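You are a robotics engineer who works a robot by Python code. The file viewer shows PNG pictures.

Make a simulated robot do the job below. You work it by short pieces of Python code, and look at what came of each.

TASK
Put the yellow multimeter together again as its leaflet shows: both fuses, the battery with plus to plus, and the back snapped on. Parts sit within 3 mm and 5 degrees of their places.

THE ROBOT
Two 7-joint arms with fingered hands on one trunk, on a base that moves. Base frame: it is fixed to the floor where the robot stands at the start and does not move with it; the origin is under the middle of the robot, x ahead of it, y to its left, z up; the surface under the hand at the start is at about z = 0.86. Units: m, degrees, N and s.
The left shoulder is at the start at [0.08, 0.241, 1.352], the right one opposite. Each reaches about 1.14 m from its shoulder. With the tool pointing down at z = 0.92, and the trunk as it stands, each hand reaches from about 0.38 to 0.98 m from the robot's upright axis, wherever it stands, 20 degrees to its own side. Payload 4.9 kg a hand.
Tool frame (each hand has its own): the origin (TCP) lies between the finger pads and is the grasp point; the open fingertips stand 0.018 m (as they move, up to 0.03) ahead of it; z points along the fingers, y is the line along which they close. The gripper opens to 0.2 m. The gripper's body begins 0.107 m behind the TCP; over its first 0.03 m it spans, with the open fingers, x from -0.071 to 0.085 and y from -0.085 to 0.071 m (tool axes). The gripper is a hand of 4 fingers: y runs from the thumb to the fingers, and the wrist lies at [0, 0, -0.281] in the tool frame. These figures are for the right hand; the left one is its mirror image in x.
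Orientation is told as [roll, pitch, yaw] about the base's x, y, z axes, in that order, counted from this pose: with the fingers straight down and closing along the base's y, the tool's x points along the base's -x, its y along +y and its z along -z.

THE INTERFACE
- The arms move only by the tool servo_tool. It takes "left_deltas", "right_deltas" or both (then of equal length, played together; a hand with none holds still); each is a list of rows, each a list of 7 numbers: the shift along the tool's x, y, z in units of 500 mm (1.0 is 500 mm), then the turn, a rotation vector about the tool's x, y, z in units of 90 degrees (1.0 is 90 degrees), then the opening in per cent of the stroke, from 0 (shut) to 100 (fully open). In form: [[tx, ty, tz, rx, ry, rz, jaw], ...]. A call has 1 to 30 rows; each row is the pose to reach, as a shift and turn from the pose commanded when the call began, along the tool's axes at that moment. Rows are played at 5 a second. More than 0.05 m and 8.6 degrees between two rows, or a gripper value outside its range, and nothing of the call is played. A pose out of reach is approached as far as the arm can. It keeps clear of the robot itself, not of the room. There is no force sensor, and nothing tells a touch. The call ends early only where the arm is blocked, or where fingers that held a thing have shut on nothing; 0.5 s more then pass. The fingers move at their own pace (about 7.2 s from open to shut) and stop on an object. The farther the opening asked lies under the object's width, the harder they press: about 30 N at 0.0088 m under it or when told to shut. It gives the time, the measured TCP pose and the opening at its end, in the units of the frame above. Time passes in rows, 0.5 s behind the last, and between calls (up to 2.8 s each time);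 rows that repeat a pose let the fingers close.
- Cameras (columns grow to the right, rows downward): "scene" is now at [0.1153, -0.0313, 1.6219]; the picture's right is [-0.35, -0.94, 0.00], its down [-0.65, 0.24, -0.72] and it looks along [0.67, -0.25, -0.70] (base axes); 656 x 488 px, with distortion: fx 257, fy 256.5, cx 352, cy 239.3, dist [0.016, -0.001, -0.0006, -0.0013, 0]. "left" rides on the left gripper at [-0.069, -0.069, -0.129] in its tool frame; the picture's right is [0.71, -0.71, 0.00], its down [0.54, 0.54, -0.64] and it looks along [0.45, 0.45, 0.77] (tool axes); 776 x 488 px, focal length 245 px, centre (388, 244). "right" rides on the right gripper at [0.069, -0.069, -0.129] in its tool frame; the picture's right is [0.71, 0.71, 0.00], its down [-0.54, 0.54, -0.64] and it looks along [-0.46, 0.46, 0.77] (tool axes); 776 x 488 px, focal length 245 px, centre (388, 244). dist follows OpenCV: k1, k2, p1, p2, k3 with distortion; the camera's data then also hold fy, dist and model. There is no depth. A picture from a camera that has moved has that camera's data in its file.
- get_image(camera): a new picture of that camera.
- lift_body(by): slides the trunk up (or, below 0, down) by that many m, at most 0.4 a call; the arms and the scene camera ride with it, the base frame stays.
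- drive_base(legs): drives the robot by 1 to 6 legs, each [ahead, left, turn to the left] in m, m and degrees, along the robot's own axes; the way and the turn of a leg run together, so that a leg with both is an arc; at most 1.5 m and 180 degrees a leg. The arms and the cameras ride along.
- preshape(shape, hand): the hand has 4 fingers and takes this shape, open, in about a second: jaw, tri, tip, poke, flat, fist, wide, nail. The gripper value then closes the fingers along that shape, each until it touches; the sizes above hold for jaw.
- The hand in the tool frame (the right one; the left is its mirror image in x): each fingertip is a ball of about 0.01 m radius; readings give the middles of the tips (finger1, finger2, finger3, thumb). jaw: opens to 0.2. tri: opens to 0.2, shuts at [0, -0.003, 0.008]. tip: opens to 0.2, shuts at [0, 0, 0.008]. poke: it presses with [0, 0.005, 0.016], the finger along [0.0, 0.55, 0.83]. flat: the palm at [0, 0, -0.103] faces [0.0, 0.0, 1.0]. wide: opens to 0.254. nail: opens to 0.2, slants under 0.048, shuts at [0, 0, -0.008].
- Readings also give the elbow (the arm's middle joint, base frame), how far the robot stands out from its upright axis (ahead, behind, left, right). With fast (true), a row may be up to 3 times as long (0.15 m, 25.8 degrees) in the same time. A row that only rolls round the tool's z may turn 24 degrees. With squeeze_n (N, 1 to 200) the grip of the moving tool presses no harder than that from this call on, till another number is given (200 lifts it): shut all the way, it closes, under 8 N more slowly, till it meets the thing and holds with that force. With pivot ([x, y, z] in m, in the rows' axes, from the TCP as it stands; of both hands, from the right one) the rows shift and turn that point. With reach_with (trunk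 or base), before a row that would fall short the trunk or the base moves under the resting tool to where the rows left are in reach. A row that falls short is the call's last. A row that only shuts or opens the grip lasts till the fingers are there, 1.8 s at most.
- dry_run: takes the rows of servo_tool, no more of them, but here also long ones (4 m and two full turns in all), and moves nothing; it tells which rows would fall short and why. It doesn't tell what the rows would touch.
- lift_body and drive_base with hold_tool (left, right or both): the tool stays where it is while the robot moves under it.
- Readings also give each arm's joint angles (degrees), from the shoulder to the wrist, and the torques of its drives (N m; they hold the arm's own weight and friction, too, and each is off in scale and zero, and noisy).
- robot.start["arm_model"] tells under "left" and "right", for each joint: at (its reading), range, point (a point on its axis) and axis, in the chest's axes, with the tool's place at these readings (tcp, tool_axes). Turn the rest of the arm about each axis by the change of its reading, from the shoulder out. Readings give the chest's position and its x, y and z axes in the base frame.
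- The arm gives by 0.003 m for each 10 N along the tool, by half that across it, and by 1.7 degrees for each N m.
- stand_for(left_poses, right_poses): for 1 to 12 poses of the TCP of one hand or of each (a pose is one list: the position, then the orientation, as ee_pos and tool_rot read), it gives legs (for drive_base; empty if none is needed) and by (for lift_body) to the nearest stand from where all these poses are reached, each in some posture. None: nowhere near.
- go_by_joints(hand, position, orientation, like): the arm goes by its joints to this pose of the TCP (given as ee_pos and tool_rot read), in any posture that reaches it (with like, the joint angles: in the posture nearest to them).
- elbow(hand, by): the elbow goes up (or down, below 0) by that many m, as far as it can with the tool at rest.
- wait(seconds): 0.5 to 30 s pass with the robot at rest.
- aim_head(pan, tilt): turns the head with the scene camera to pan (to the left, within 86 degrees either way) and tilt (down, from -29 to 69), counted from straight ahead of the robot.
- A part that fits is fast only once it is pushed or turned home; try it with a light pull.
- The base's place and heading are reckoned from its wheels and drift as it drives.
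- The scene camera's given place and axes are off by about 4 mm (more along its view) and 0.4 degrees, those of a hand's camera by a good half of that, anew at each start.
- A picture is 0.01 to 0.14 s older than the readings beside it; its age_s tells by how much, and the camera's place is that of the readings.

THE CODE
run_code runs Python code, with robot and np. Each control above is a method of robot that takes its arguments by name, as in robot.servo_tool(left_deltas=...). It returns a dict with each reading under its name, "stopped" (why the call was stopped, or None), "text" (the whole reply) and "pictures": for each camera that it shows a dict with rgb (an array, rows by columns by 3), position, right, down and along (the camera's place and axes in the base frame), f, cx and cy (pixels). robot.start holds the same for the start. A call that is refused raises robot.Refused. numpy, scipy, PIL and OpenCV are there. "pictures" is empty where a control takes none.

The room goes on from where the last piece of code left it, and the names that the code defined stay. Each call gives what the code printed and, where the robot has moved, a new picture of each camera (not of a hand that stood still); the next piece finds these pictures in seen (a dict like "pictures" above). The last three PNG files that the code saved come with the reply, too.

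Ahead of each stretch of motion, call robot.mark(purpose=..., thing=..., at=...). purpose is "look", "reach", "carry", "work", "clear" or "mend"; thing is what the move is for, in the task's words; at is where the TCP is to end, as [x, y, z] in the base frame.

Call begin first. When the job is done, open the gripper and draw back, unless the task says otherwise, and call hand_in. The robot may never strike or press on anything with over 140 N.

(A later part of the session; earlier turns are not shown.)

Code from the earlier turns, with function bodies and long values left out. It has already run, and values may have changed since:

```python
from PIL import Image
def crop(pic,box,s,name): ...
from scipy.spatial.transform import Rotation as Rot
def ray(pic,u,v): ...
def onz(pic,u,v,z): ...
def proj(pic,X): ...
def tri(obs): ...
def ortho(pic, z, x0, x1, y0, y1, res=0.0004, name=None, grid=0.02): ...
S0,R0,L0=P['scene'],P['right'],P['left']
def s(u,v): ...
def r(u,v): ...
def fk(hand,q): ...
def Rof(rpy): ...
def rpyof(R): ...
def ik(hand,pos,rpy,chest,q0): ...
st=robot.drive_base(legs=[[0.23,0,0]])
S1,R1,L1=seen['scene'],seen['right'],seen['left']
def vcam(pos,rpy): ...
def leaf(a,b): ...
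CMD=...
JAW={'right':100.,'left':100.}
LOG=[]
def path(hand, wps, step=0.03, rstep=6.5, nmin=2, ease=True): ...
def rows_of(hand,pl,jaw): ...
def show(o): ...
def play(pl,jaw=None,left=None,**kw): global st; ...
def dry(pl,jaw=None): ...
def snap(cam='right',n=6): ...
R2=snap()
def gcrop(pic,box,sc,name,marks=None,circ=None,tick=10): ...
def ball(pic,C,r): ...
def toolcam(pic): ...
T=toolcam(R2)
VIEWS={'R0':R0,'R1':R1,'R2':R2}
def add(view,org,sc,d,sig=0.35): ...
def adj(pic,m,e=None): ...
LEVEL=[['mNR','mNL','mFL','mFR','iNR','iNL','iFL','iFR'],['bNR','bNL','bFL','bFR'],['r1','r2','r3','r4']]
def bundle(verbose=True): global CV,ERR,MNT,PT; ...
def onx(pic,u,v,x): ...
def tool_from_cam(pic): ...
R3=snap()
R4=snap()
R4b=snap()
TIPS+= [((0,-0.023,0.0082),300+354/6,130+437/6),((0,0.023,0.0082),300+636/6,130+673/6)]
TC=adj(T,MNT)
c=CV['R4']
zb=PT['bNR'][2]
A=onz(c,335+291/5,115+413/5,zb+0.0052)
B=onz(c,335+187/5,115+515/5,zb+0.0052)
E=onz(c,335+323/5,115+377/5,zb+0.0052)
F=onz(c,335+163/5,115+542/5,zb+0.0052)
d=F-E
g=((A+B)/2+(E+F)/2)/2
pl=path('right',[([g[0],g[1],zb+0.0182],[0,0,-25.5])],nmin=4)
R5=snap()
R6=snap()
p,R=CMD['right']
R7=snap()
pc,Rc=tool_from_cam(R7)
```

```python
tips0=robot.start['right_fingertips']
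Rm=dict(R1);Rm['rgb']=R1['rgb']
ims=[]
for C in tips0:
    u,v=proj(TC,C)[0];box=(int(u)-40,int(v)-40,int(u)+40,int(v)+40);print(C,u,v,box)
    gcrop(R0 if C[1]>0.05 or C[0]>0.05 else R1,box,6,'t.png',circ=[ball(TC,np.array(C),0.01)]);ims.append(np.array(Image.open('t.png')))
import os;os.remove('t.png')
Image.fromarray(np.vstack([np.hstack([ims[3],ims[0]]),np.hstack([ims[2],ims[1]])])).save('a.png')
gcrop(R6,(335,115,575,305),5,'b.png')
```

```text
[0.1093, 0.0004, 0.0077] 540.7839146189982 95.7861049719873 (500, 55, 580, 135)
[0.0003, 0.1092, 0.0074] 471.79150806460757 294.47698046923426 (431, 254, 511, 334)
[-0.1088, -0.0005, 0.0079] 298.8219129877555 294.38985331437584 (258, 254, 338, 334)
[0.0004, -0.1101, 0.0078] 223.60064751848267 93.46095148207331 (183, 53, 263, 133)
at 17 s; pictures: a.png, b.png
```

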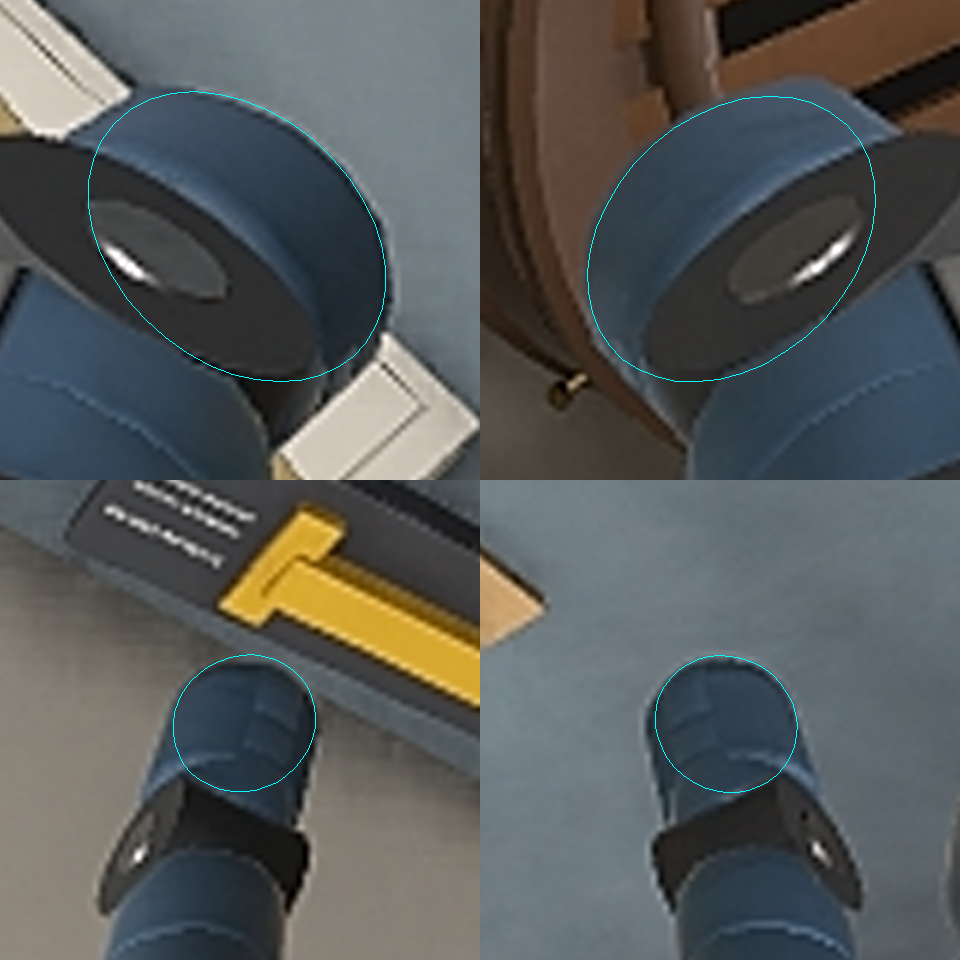

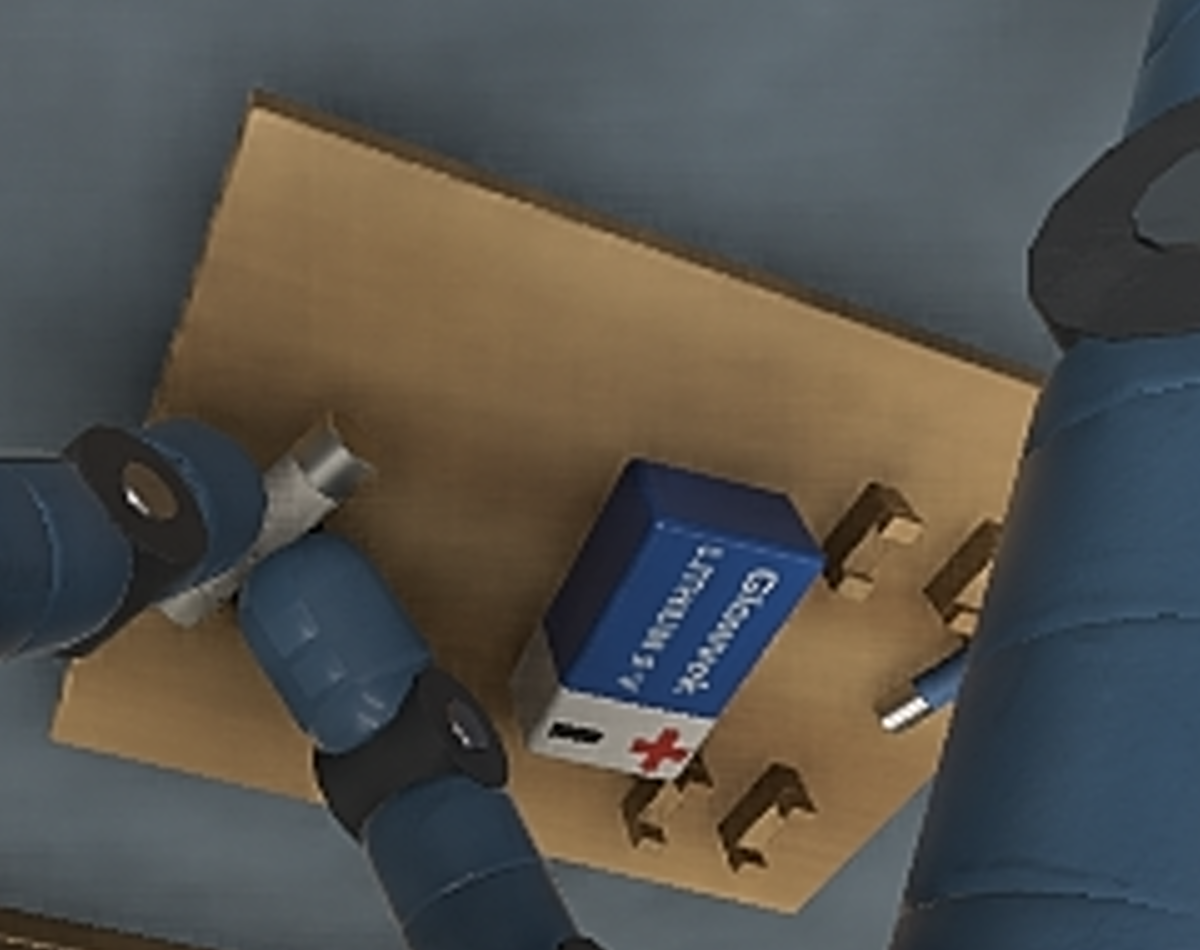

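```python
def Rt(yaw,ty=0,tx=0):
    # yaw, then a lean about the tool's y and x
    return Rof([0,0,yaw])@Rot.from_euler('YX',[ty,tx],degrees=True).as_matrix()
print('finger3 rise',(Rt(-25,-2.5)@[-0.146,0,0])[2],(Rt(-25,2.5)@[-0.146,0,0])[2])
c=adj(R6,MNT)
E=onz(c,320+595/7,150+378/7,zb+0.0052);F=onz(c,320+340/7,150+612/7,zb+0.0052);d=F-E
print((E+F)/2,np.linalg.norm(d),np.degrees(np.arctan2(d[1],d[0])))
robot.mark(purpose='mend',thing='white 10 A fuse',at=[0.7275,-0.2292,0.872])
TY=2.5 if (Rt(-25,2.5)@[-0.146,0,0])[2]>0 else -2.5
o=play(path('right',[([0.727,-0.23,0.93],Rt(-26,TY))],nmin=4),13)
o=robot.preshape(shape='nail',hand='right');print(o['right_fingertips']);JAW['right']=100
p,R=CMD['right']
pl=[(p,R),(p,R)]+path('right',[([0.7275,-0.2292,0.886],Rt(-25,TY))],nmin=6)
o=play(pl,[40,11]+[11]*6)
def look(name='a.png',marks=None):
    pic=snap();pc,Rc=tool_from_cam(pic);print('  tcp by cam',pc,rpyof(Rc))
    gcrop(pic,(320,165,460,295),7,name,circ=[ball(TC,np.array(c),0.01) for c in st['right_fingertips']],marks=None if marks is None else proj(TC,marks));return pic
R8=look()
```

```text
finger3 rise 0.006368430555339056 -0.006368430555339056
[ 0.7281 -0.229   0.876 ] 0.038703174349834106 -22.982166136252758
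t 18.0 stopped None | cmd [ 0.727 -0.23   0.93 ] [  0.   -2.5 -26. ] | meas [0.7272, -0.23, 0.9299] [0.3, -2.5, -26.2] w 0.0257
  tips [[0.1463, 0.0001, -0.013], [0.0003, 0.0234, 0.0075], [-0.1461, 0.0003, -0.0133], [-0.0004, -0.0227, 0.0094]]
  q [62.3, 76.2, -104.5, 131.7, 67.4, -88.6, 7.7] tau [-0.32, 23.75, 10.84, 4.87, 0.01, -0.32, -0.1] chest [0.2316, -0.0021, 1.3513]
[[0.1463, 0.0001, -0.013], [0.0, 0.1079, 0.0086], [-0.1461, 0.0003, -0.0133], [0.0003, -0.1091, 0.0096]]
t 24.5 stopped None | cmd [ 0.7275 -0.2292  0.886 ] [  0.   -2.5 -25. ] | meas [0.7284, -0.2296, 0.8847] [0.2, -2.7, -25.1] w 0.0214
  tips [[0.1438, 0.0007, -0.0108], [-0.0008, 0.0205, -0.0083], [-0.1461, 0.0003, -0.0133], [0.0004, -0.0211, -0.0079]]
  q [62.3, 73.6, -109.3, 129.2, 62.2, -86.1, 5.9] tau [-0.3, 22.43, 10.42, 5.56, 0.03, -0.19, -0.14] chest [0.2317, -0.0021, 1.3513]
  tcp by cam [ 0.7278 -0.2295  0.8862] [  0.2747  -2.6717 -25.1105]
at 25 s; pictures: scene, right, a.png
```

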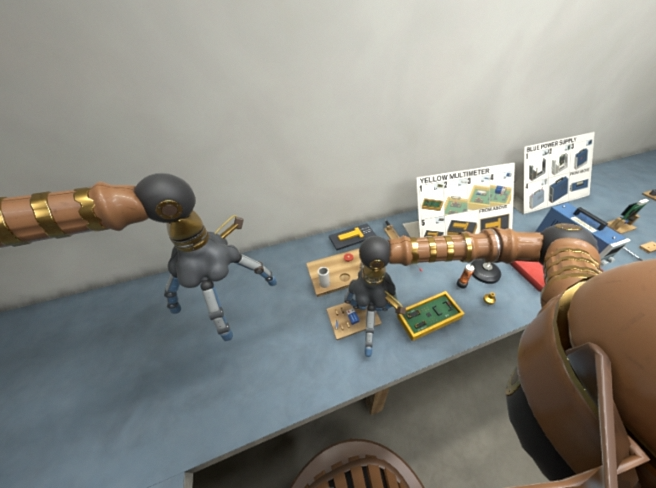

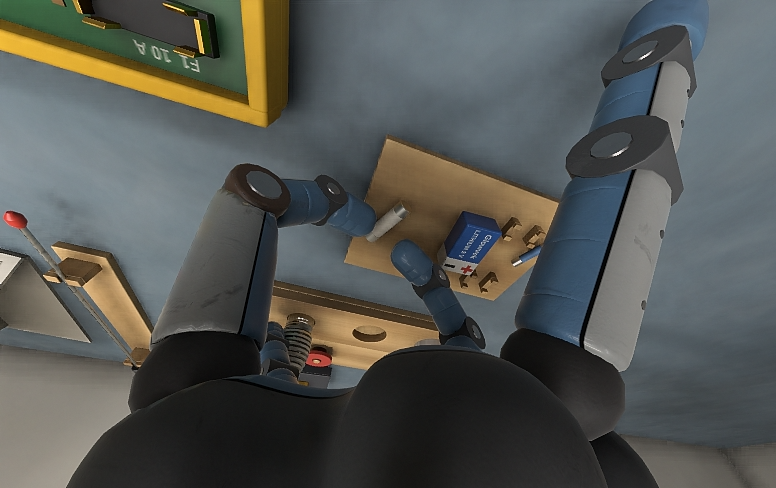

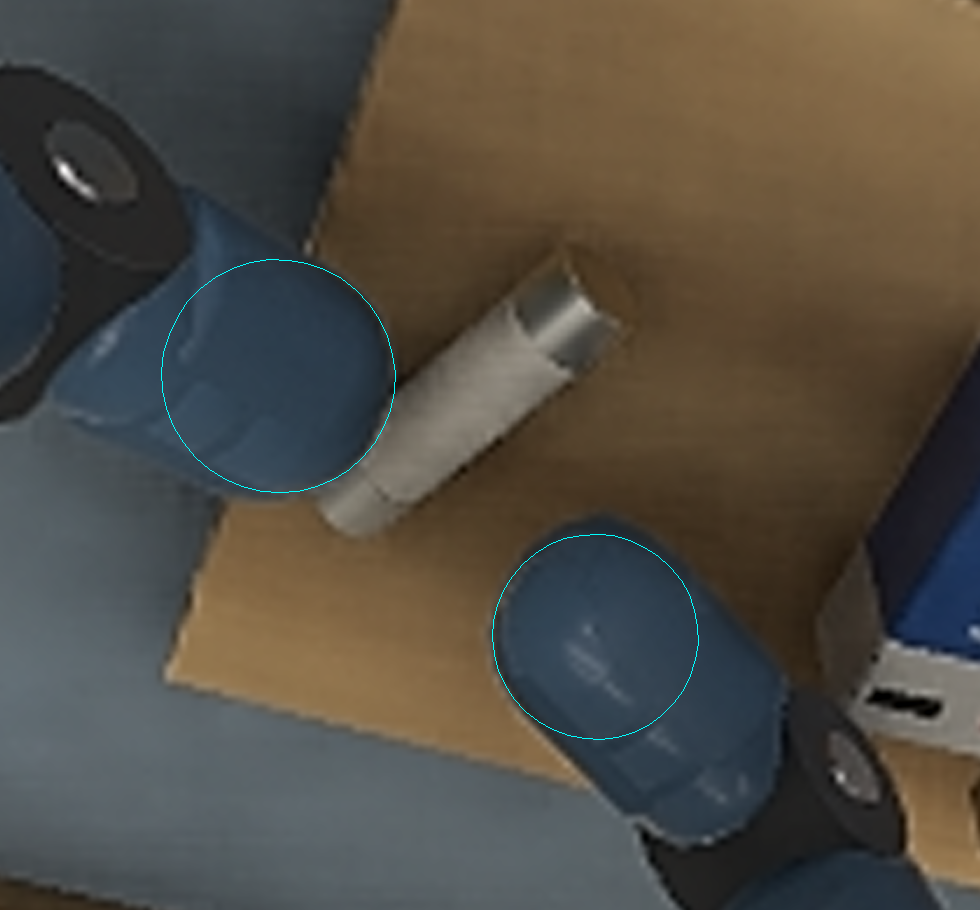

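```python
o=play(path('right',[([0.7275,-0.2298,0.8725],Rt(-24,TY))],nmin=4),9)
R9=look(marks=[[0,0,-0.0035],[0.019,0,-0.0035],[-0.019,0,-0.0035]])
```

```text
t 25.8 stopped None | cmd [ 0.7275 -0.2298  0.8725] [  0.   -2.5 -24. ] | meas [0.7283, -0.2313, 0.8723] [0.2, -2.7, -24.1] w 0.018
  tips [[0.1461, 0.0, -0.0135], [0.0002, 0.0182, -0.0085], [-0.1439, -0.0001, -0.0117], [-0.0003, -0.0193, -0.0082]]
  q [62.4, 73.0, -110.7, 128.3, 60.9, -85.1, 4.5] tau [-0.23, 22.46, 11.03, 5.6, 0.11, -0.2, -0.17] chest [0.2317, -0.0021, 1.3513]
  tcp by cam [ 0.7288 -0.2308  0.8738] [  0.2815  -2.8072 -24.0314]
at 26 s; pictures: scene, right, a.png
```

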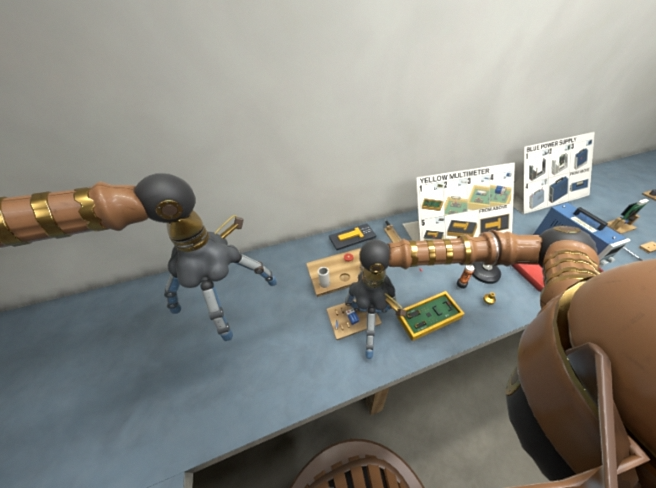

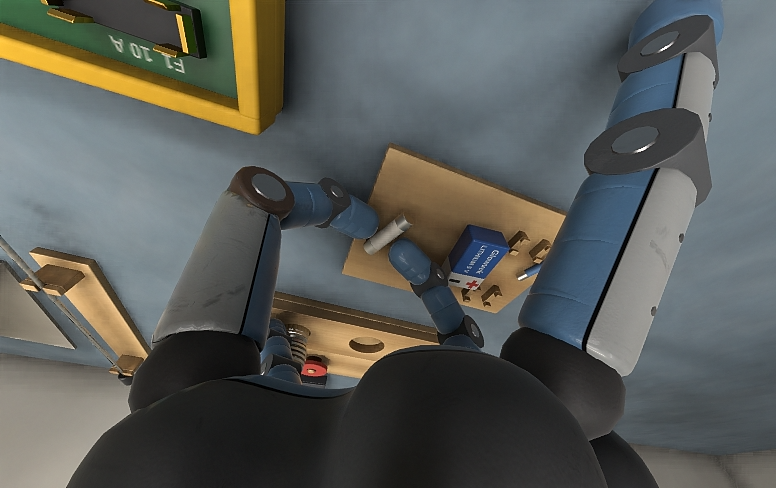

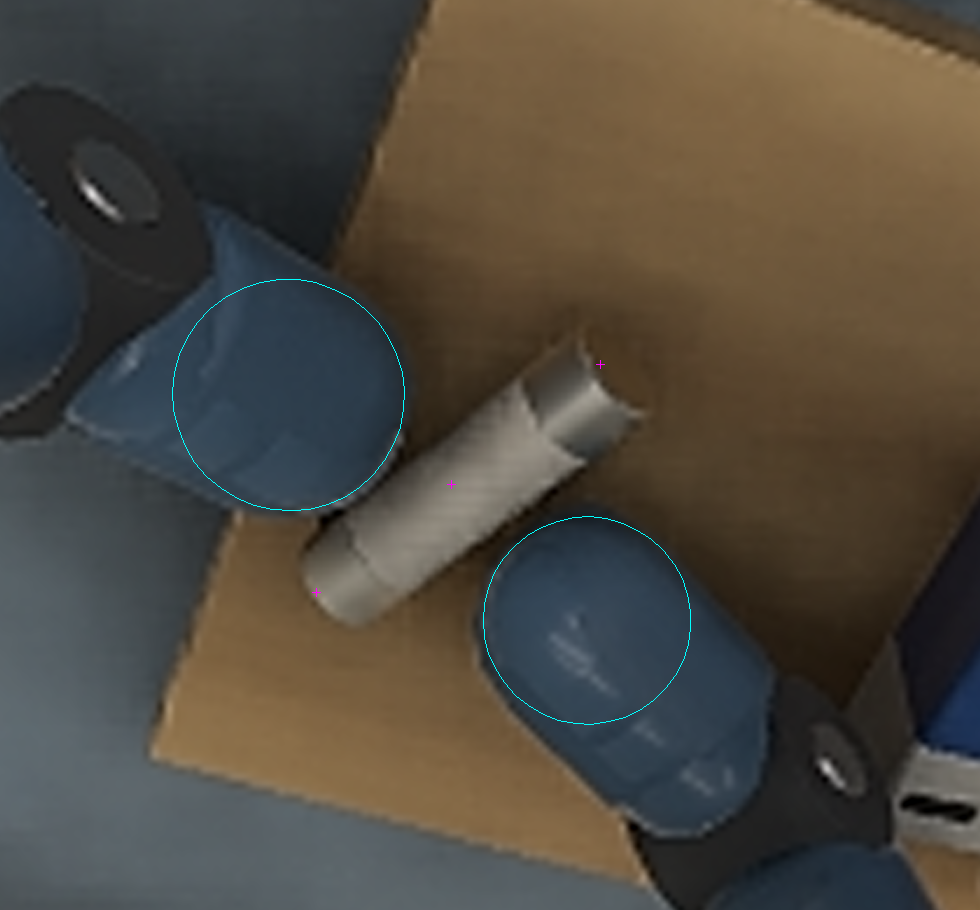

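```python
p,R=CMD['right']
o=play([(p+[0,0.0006,-0.0022],R)])
R10=look(marks=[[0,0,-0.0035],[0.019,0,-0.0035],[-0.019,0,-0.0035]])
```

```text
t 26.3 stopped None | cmd [ 0.7275 -0.2292  0.8703] [  0.   -2.5 -24. ] | meas [0.7283, -0.2308, 0.8697] [0.2, -2.6, -24.2] w 0.0185
  tips [[0.1461, 0.0, -0.0135], [0.0002, 0.0182, -0.0085], [-0.1459, -0.0003, -0.0129], [-0.0006, -0.0188, -0.0078]]
  q [62.5, 72.8, -110.8, 128.1, 60.8, -85.0, 4.4] tau [-0.72, 22.36, 10.03, 5.6, 0.39, -0.12, -0.17] chest [0.2315, -0.0021, 1.3514]
  tcp by cam [ 0.7281 -0.2309  0.8715] [  0.27    -2.5359 -24.1492]
at 26 s; pictures: scene, a.png
```

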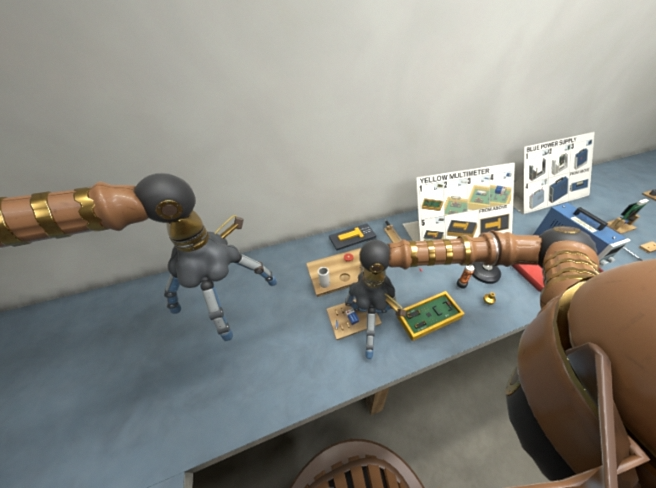

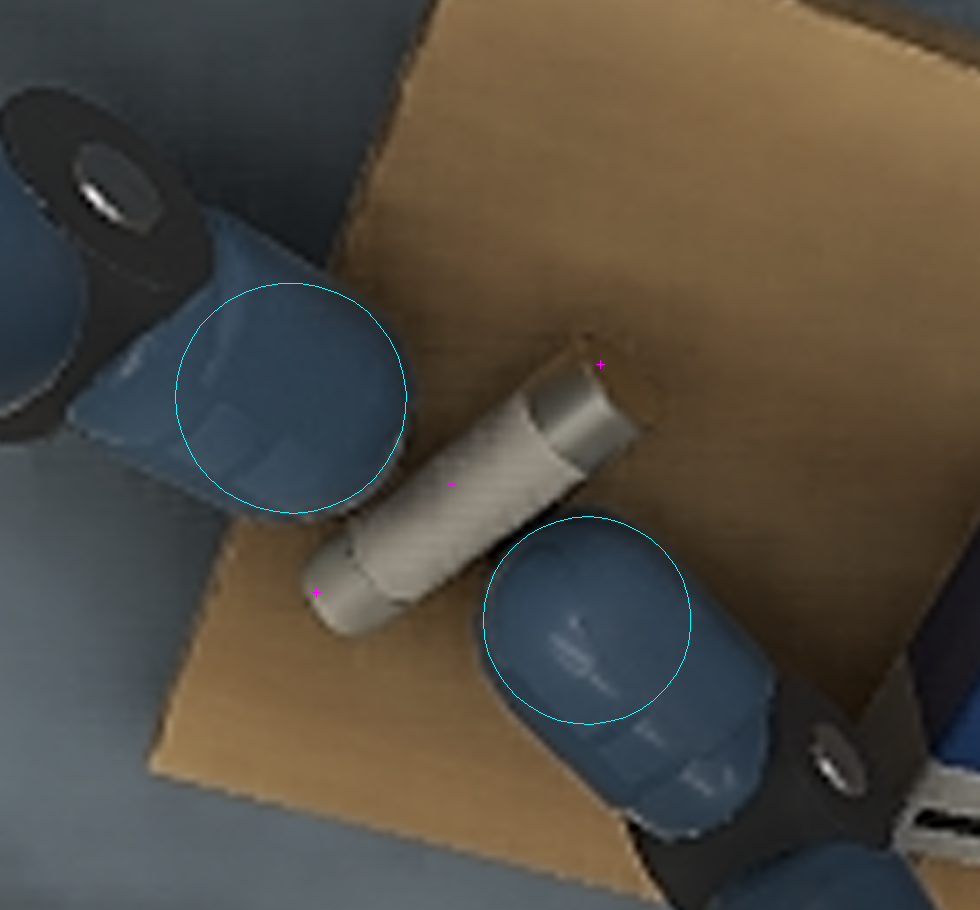

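```python
PAIRS=[(robot.start,R0),(LOG[0][2],R2),(LOG[1][2],R3),(LOG[2][2],R4),(LOG[3][2],R5),(LOG[4][2],R6),(LOG[5][2],R7),(LOG[7][2],R8),(LOG[8][2],R9),(LOG[9][2],R10)]
D=np.array([tool_from_cam(p)[1].T@(p['position']-np.array(s_['right_ee_pos'])) for s_,p in PAIRS]);print(D.mean(0),D.std(0))
D=np.array([np.degrees(Rot.from_matrix(Rof(s_['right_tool_rot']).T@tool_from_cam(p)[1]).as_rotvec()) for s_,p in PAIRS]);print(D.mean(0),D.std(0))
def jac(q):
    q=np.array(q,float);p0=fk('right',q)[0]
    return np.stack([(fk('right',q+np.eye(7)[i]*0.01)[0]-p0)/np.radians(0.01) for i in range(7)],1)
print(jac(st['right_joint angles']))
p,R=CMD['right']
o=play([(p+[0,0.0005,-0.002],R)])
R11=look(marks=[[0,0,-0.0035],[0.019,0,-0.0035],[-0.019,0,-0.0035]])
```

```text
[ 0.0688 -0.069  -0.1305] [0.0007 0.0005 0.0007]
[-0.0338 -0.0051 -0.0894] [0.0666 0.0989 0.084 ]
[[ 0.0108  0.2207  0.4082 -0.3023 -0.2627  0.0953 -0.0001]
 [-0.4185 -0.4253  0.0884  0.3166  0.0948  0.2641 -0.    ]
 [ 0.0007  0.1854  0.3612  0.1764 -0.0152  0.0007 -0.    ]]
t 26.9 stopped None | cmd [ 0.7275 -0.2287  0.8683] [  0.   -2.5 -24. ] | meas [0.7261, -0.2296, 0.8695] [0.2, -2.6, -24.2] w 0.0185
  tips [[0.1461, 0.0, -0.0135], [-0.0004, 0.0177, -0.0096], [-0.1463, -0.0004, -0.0129], [0.0001, -0.0177, -0.0089]]
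  q [62.3, 72.7, -110.9, 128.1, 60.7, -85.0, 4.5] tau [-1.33, 20.95, 8.78, 5.61, 0.6, 0.08, -0.14] chest [0.2312, -0.0021, 1.3514]
  tcp by cam [ 0.7267 -0.2301  0.8693] [  0.1982  -2.6726 -23.9975]
at 27 s; pictures: scene, a.png
```

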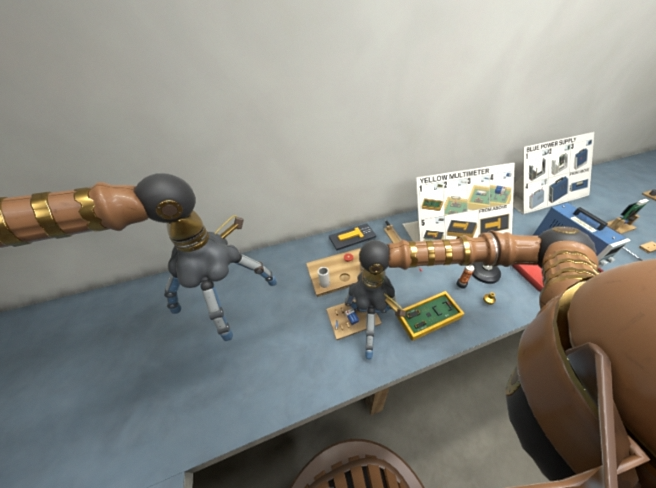

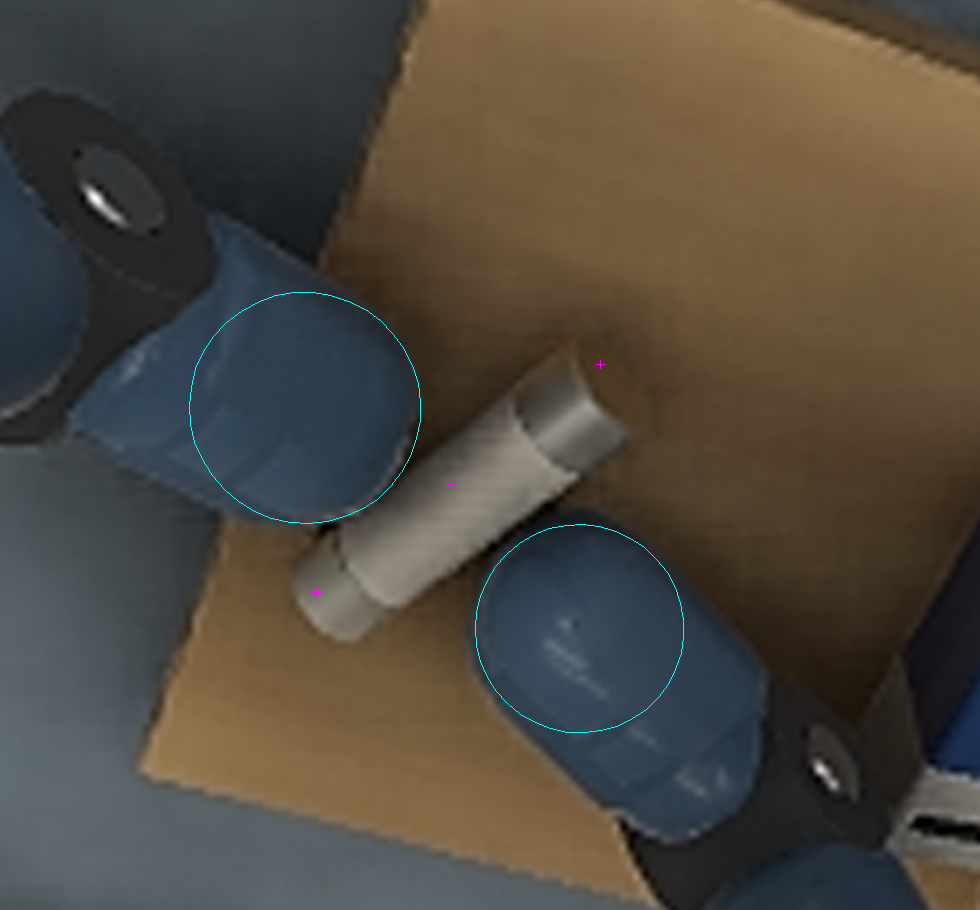

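```python
p,R=CMD['right'];p=p+[0.0004,0,0.0006]
o=play([(p,R),(p,R),(p,R)],0,squeeze_n=5)
R12=look('b.png',marks=[[0,0,-0.0035],[0.019,0,-0.0035],[-0.019,0,-0.0035]])
robot.mark(purpose='carry',thing='white 10 A fuse',at=[0.659,-0.351,0.892])
o=play([(p+[0,0,0.004],R),(p+[0,0,0.011],R)])
R13=look(marks=[[0,0,-0.0035],[0.019,0,-0.0035],[-0.019,0,-0.0035]])
```

```text
t 28.4 stopped None | cmd [ 0.7279 -0.2287  0.8689] [  0.   -2.5 -24. ] | meas [0.7273, -0.2292, 0.8695] [0.3, -2.9, -24.0] w 0.0076
  tips [[0.1342, -0.0001, -0.0051], [-0.0006, 0.012, -0.0089], [-0.1397, 0.0003, -0.0088], [-0.0001, -0.0122, -0.0083]]
  q [62.3, 72.8, -111.0, 128.3, 60.3, -85.1, 4.7] tau [-0.11, 22.09, 9.06, 4.87, 0.28, -0.28, -0.14] chest [0.2312, -0.0019, 1.3513]
  tcp by cam [ 0.7256 -0.2299  0.87  ] [  0.3032  -2.8541 -24.0177]
t 29.3 stopped None | cmd [ 0.7279 -0.2287  0.8799] [  0.   -2.5 -24. ] | meas [0.728, -0.2299, 0.8778] [0.3, -2.8, -24.1] w 0.0058
  tips [[0.1248, -0.0008, 0.0011], [-0.0006, 0.012, -0.0089], [-0.1297, -0.0003, -0.0002], [0.0001, -0.0123, -0.0086]]
  q [62.0, 73.9, -110.0, 128.8, 61.9, -85.2, 5.1] tau [-1.22, 23.04, 10.7, 6.09, 0.37, -0.32, -0.09] chest [0.2311, -0.0015, 1.3521]
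  tcp by cam [ 0.7278 -0.2302  0.8794] [  0.2593  -2.6692 -24.0381]
at 29 s; pictures: scene, right, b.png, a.png
```

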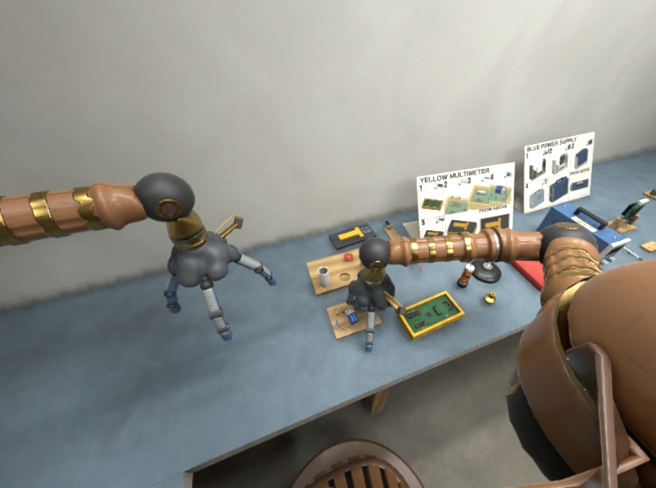

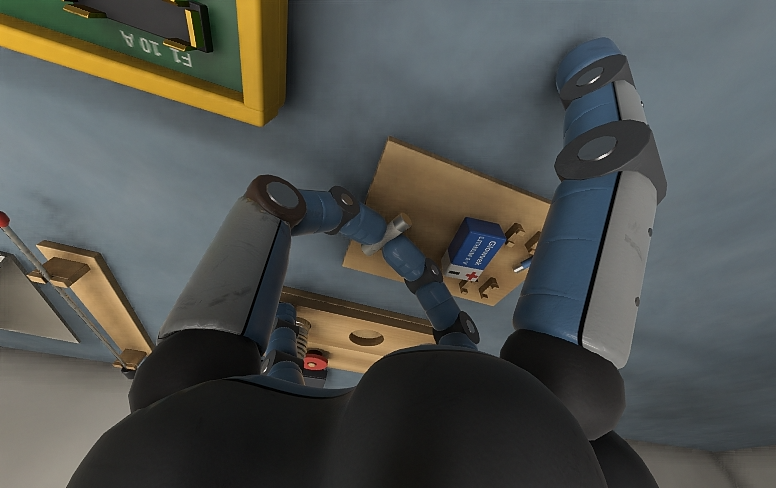

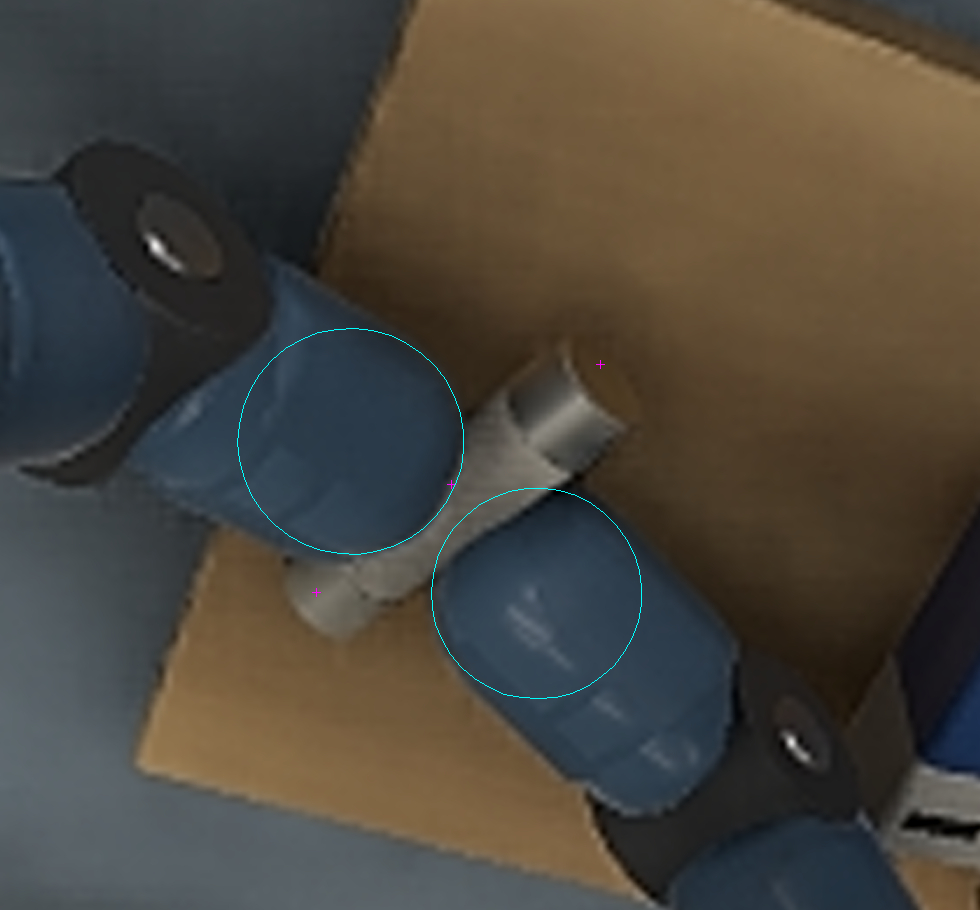

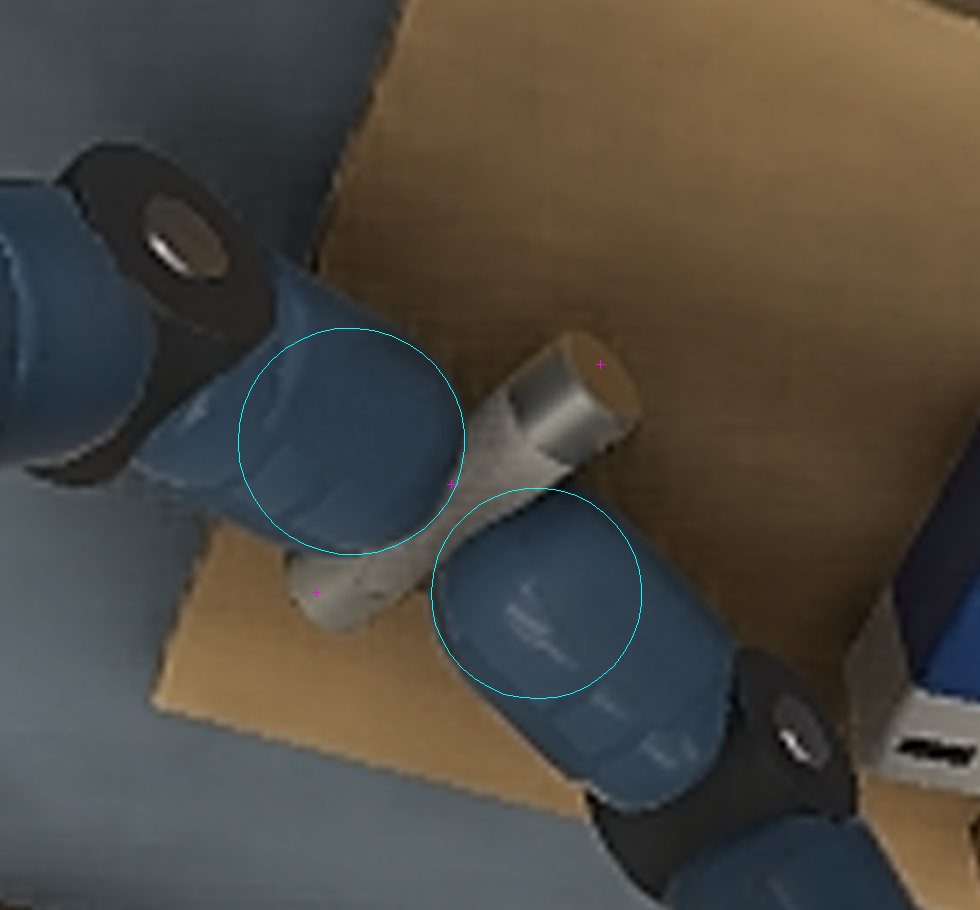

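```python
add('R2',(190,55),6,dict(F1a=(784,490),F1b=(980,503),F2a=(778,285),F2b=(957,297),hA=(222,283),hB=(276,446),hC=(512,286),hD=(543,463)),0.45)
add('R1',(350,0),5,dict(F1a=(455,727),F1b=(541,829),F2a=(578,626),F2b=(649,724),hA=(296,272),hB=(195,393),hC=(447,471),hD=(345,573)),0.45)
add('R3',(0,0),3.5,dict(F1a=(871,608),F2a=(884,417),F2b=(1084,478),hA=(158,216),hB=(254,424),hC=(552,335),hD=(598,518)),0.45)
bundle(['F1a','F1b','F2a','F2b','hA','hB','hC','hD','r1','chip','mNL']);TC=adj(T,MNT)
cen=np.mean([PT[k] for k in LEVEL[0]],0)
d=(PT['mNL']+PT['mFL']+PT['iNL']+PT['iFL']-PT['mNR']-PT['mFR']-PT['iNR']-PT['iFR']);a0=np.arctan2(-d[0],d[1]);print(cen,np.degrees(a0))
Rz=lambda a:Rot.from_euler('z',a).as_matrix()
MP={k:Rz(a0).T@(PT[k]-cen) for k in LEVEL[0]+['F1a','F1b','F2a','F2b','hA','hB','hC','hD','r1','r2','r3','r4','chip','plus']}
for k,v in MP.items(): print(k,v*1000)
c=CV['R4']
for k,(u,v) in dict(mFL=(1112,476),iFL=(1051,398),F1b=(891,165),r4=(408,65)).items(): print(k,onz(c,u/4,v/4,cen[2]+MP[k][2]))
A=onz(c,0,175/4,cen[2]);B=onz(c,1100/4,475/4,cen[2]);print(np.degrees(np.arctan2(-(B-A)[0],(B-A)[1])))
```

```text
rms 0.53 max 3.2 mount [ 0.0019  0.0003 -0.0023 -0.0014  0.0031  0.003 ] +- [0.0004 0.0005 0.0019 0.0021 0.002  0.0027]
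R0 [-0.0026 -0.0001  0.0004  0.0011  0.0004  0.0002]
R1 [ 0.0001 -0.0001 -0.0003 -0.001  -0.0005  0.0009]
R2 [ 0.0001  0.0005 -0.0001  0.0003 -0.0001  0.0006]
R3 [-0.0002 -0.0002 -0.0001  0.0002  0.0004 -0.0009]
R4 [ 0.0001 -0.0001  0.0003  0.0005 -0.     -0.0007]
F1a [ 0.7315 -0.3335  0.8937] [0.0011 0.0006 0.0016]
F1b [ 0.7317 -0.2926  0.8936] [0.0011 0.0007 0.002 ]
F2a [ 0.6938 -0.3305  0.892 ] [0.0011 0.0007 0.0016]
F2b [ 0.6938 -0.2957  0.8916] [0.0011 0.0006 0.0017]
chip [ 0.7128 -0.358   0.8846] [0.0011 0.0006 0.0015]
hA [ 0.6978 -0.4368  0.8921] [0.0012 0.0008 0.0015]
hB [ 0.7288 -0.4368  0.8923] [0.0012 0.0008 0.0015]
hC [ 0.6969 -0.3824  0.8927] [0.0011 0.0008 0.0015]
hD [ 0.7289 -0.3829  0.892 ] [0.0011 0.0007 0.0016]
mNL [ 0.6669 -0.2684  0.8947] [0.0011 0.0006 0.0015]
r1 [ 0.6882 -0.3688  0.8847] [0.0011 0.0007 0.0015]
[ 0.7128 -0.3628  0.8947] 0.05321104615199631
mNR [-45.2784 -94.1568  -0.089 ]
mNL [-45.8231  94.5118  -0.0315]
mFL [45.6877 94.178   0.0521]
mFR [ 45.2619 -94.7376   0.0946]
iNR [-37.5345 -86.386    0.0676]
iNL [-37.8126  86.3004  -0.0395]
iFL [37.9479 86.515  -0.0217]
iFR [ 37.5509 -86.2248  -0.0325]
F1a [18.6399 29.3642 -0.9802]
F1b [18.9188 70.1923 -1.065 ]
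F2a [-19.0175  32.376   -2.7237]
F2b [-18.9903  67.1243  -3.0867]
hA [-15.1465 -73.956   -2.5462]
hB [ 15.8918 -73.9578  -2.3778]
hC [-15.9337 -19.5347  -1.9934]
hD [ 16.073  -20.0559  -2.6583]
r1 [-24.6804  -5.9698 -10.01  ]
r2 [-24.4939  13.9896  -9.9408]
r3 [ 25.0482  -5.953  -10.0192]
r4 [ 25.0564  13.9472 -10.0072]
chip [  0.0052   4.8624 -10.0905]
plus [ 17.5808 -79.6433 -10.401 ]
mFL [ 0.682  -0.303   0.8947]
iFL [ 0.6751 -0.3108  0.8947]
F1b [ 0.657  -0.3285  0.8936]
r4 [ 0.6667 -0.3841  0.8847]
3.6414103287175443
at 29 s; pictures: none, as the robot has not moved
```

```python
pl=path('right',[([0.725,-0.232,0.915],Rt(-28,TY)),([0.705,-0.265,0.945],Rt(-45,TY)),([0.6583,-0.349,0.935],Rt(-86.4,TY))],step=0.014,rstep=6)
print(len(pl));dry(pl)
o=play(pl)
R14=look(marks=[[0,0,-0.0035],[0.019,0,-0.0035],[-0.019,0,-0.0035]])
```

```text
17
every row is in reach
right fingertips at the last pose, as now bent (base frame): [[0.651, -0.226, 0.928], [0.671, -0.349, 0.943], [0.667, -0.48, 0.941], [0.647, -0.351, 0.942]]
t 33.2 stopped None | cmd [ 0.6583 -0.349   0.935 ] [ -0.   -2.5 -86.4] | meas [0.6591, -0.3488, 0.9336] [-0.1, -2.5, -86.6] w 0.0049
  tips [[0.1212, 0.0001, 0.0045], [0.0005, 0.0129, -0.0081], [-0.1227, 0.0012, 0.0045], [0.0001, -0.0112, -0.0096]]
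  q [84.0, 71.5, -104.5, 138.2, 65.3, -96.4, 52.1] tau [-0.37, 20.89, 10.27, 5.5, 0.21, -0.41, -0.11] chest [0.2314, -0.0025, 1.3519]
  tcp by cam [ 0.6583 -0.3494  0.9341] [ -0.0015  -2.429  -86.5951]
at 33 s; pictures: scene, right, a.png
```

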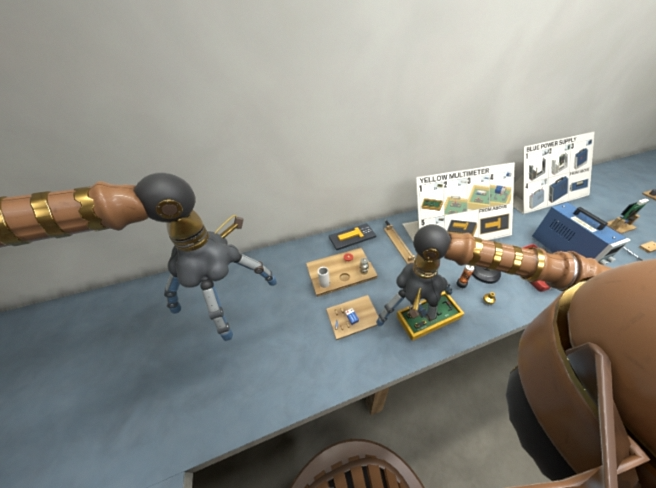

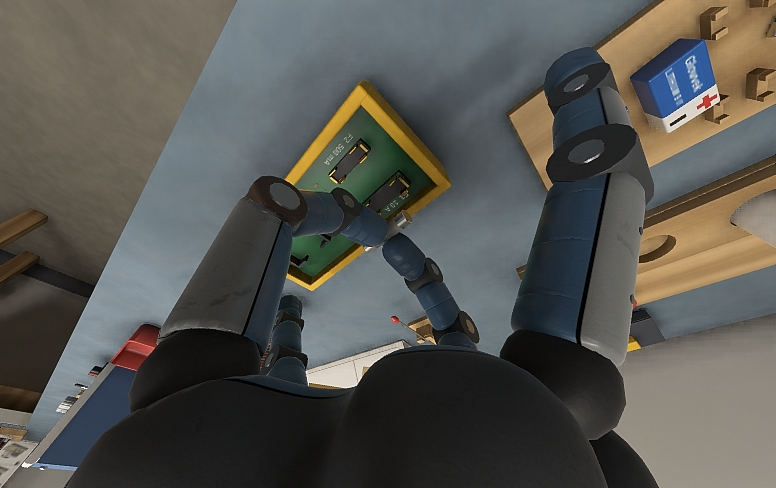

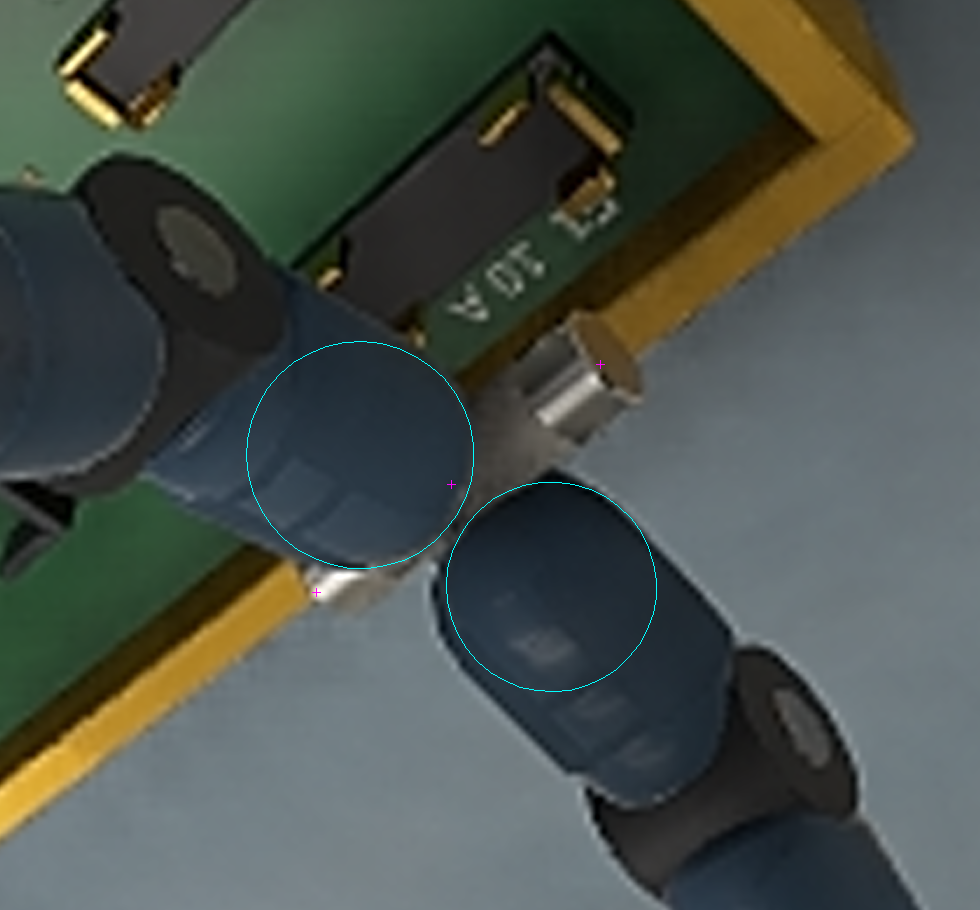

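```python
gcrop(R14,(275,70,465,300),5,'a.png')
def cyl(pic,C,d,L,r,stations=None):
    d=np.array(d,float);d/=np.linalg.norm(d);a=np.cross(d,[0,0,1]);a/=np.linalg.norm(a);b=np.cross(d,a);t=np.linspace(0,2*np.pi,40)[:,None];out=[]
    for s_ in (stations or (-L/2,L/2)): out.append(proj(pic,C+s_*d+r*(np.cos(t)*a+np.sin(t)*b)))
    n=np.cross(d,C-pic['position']);n/=np.linalg.norm(n)
    for sg in (1,-1): out.append(proj(pic,[C+sg*r*n-L/2*d,C+sg*r*n+L/2*d]))
    return out
def ony(pic,u,v,y):
    o,d=ray(pic,u,v);return o+d*(y-o[1])/d[1]
def bright(pic,g=0.7):
    q=dict(pic);q['rgb']=(255*(pic['rgb']/255.)**g).astype(np.uint8);return q
E=ony(TC,320+606/7,165+356/7,0.0002);print(E)
C=E-[0.019,0,0]
gcrop(bright(R14),(350,200,420,265),15,'b.png',circ=cyl(TC,C,[1,0,0],0.038,0.0051,(-0.019,-0.0115,0.0115,0.019)))
E3=ony(TC,320+601/7,165+377/7,-0.0002);print(E3)
gcrop(bright(R13),(350,200,420,265),15,'c.png',circ=cyl(TC,E3-[0.019,0,0],[1,0,0],0.038,0.0051,(-0.019,-0.0115,0.0115,0.019)))
```

```text
[ 0.0196  0.0002 -0.0026]
[ 0.0191 -0.0002 -0.0058]
at 33 s; pictures: a.png, b.png, c.png
```

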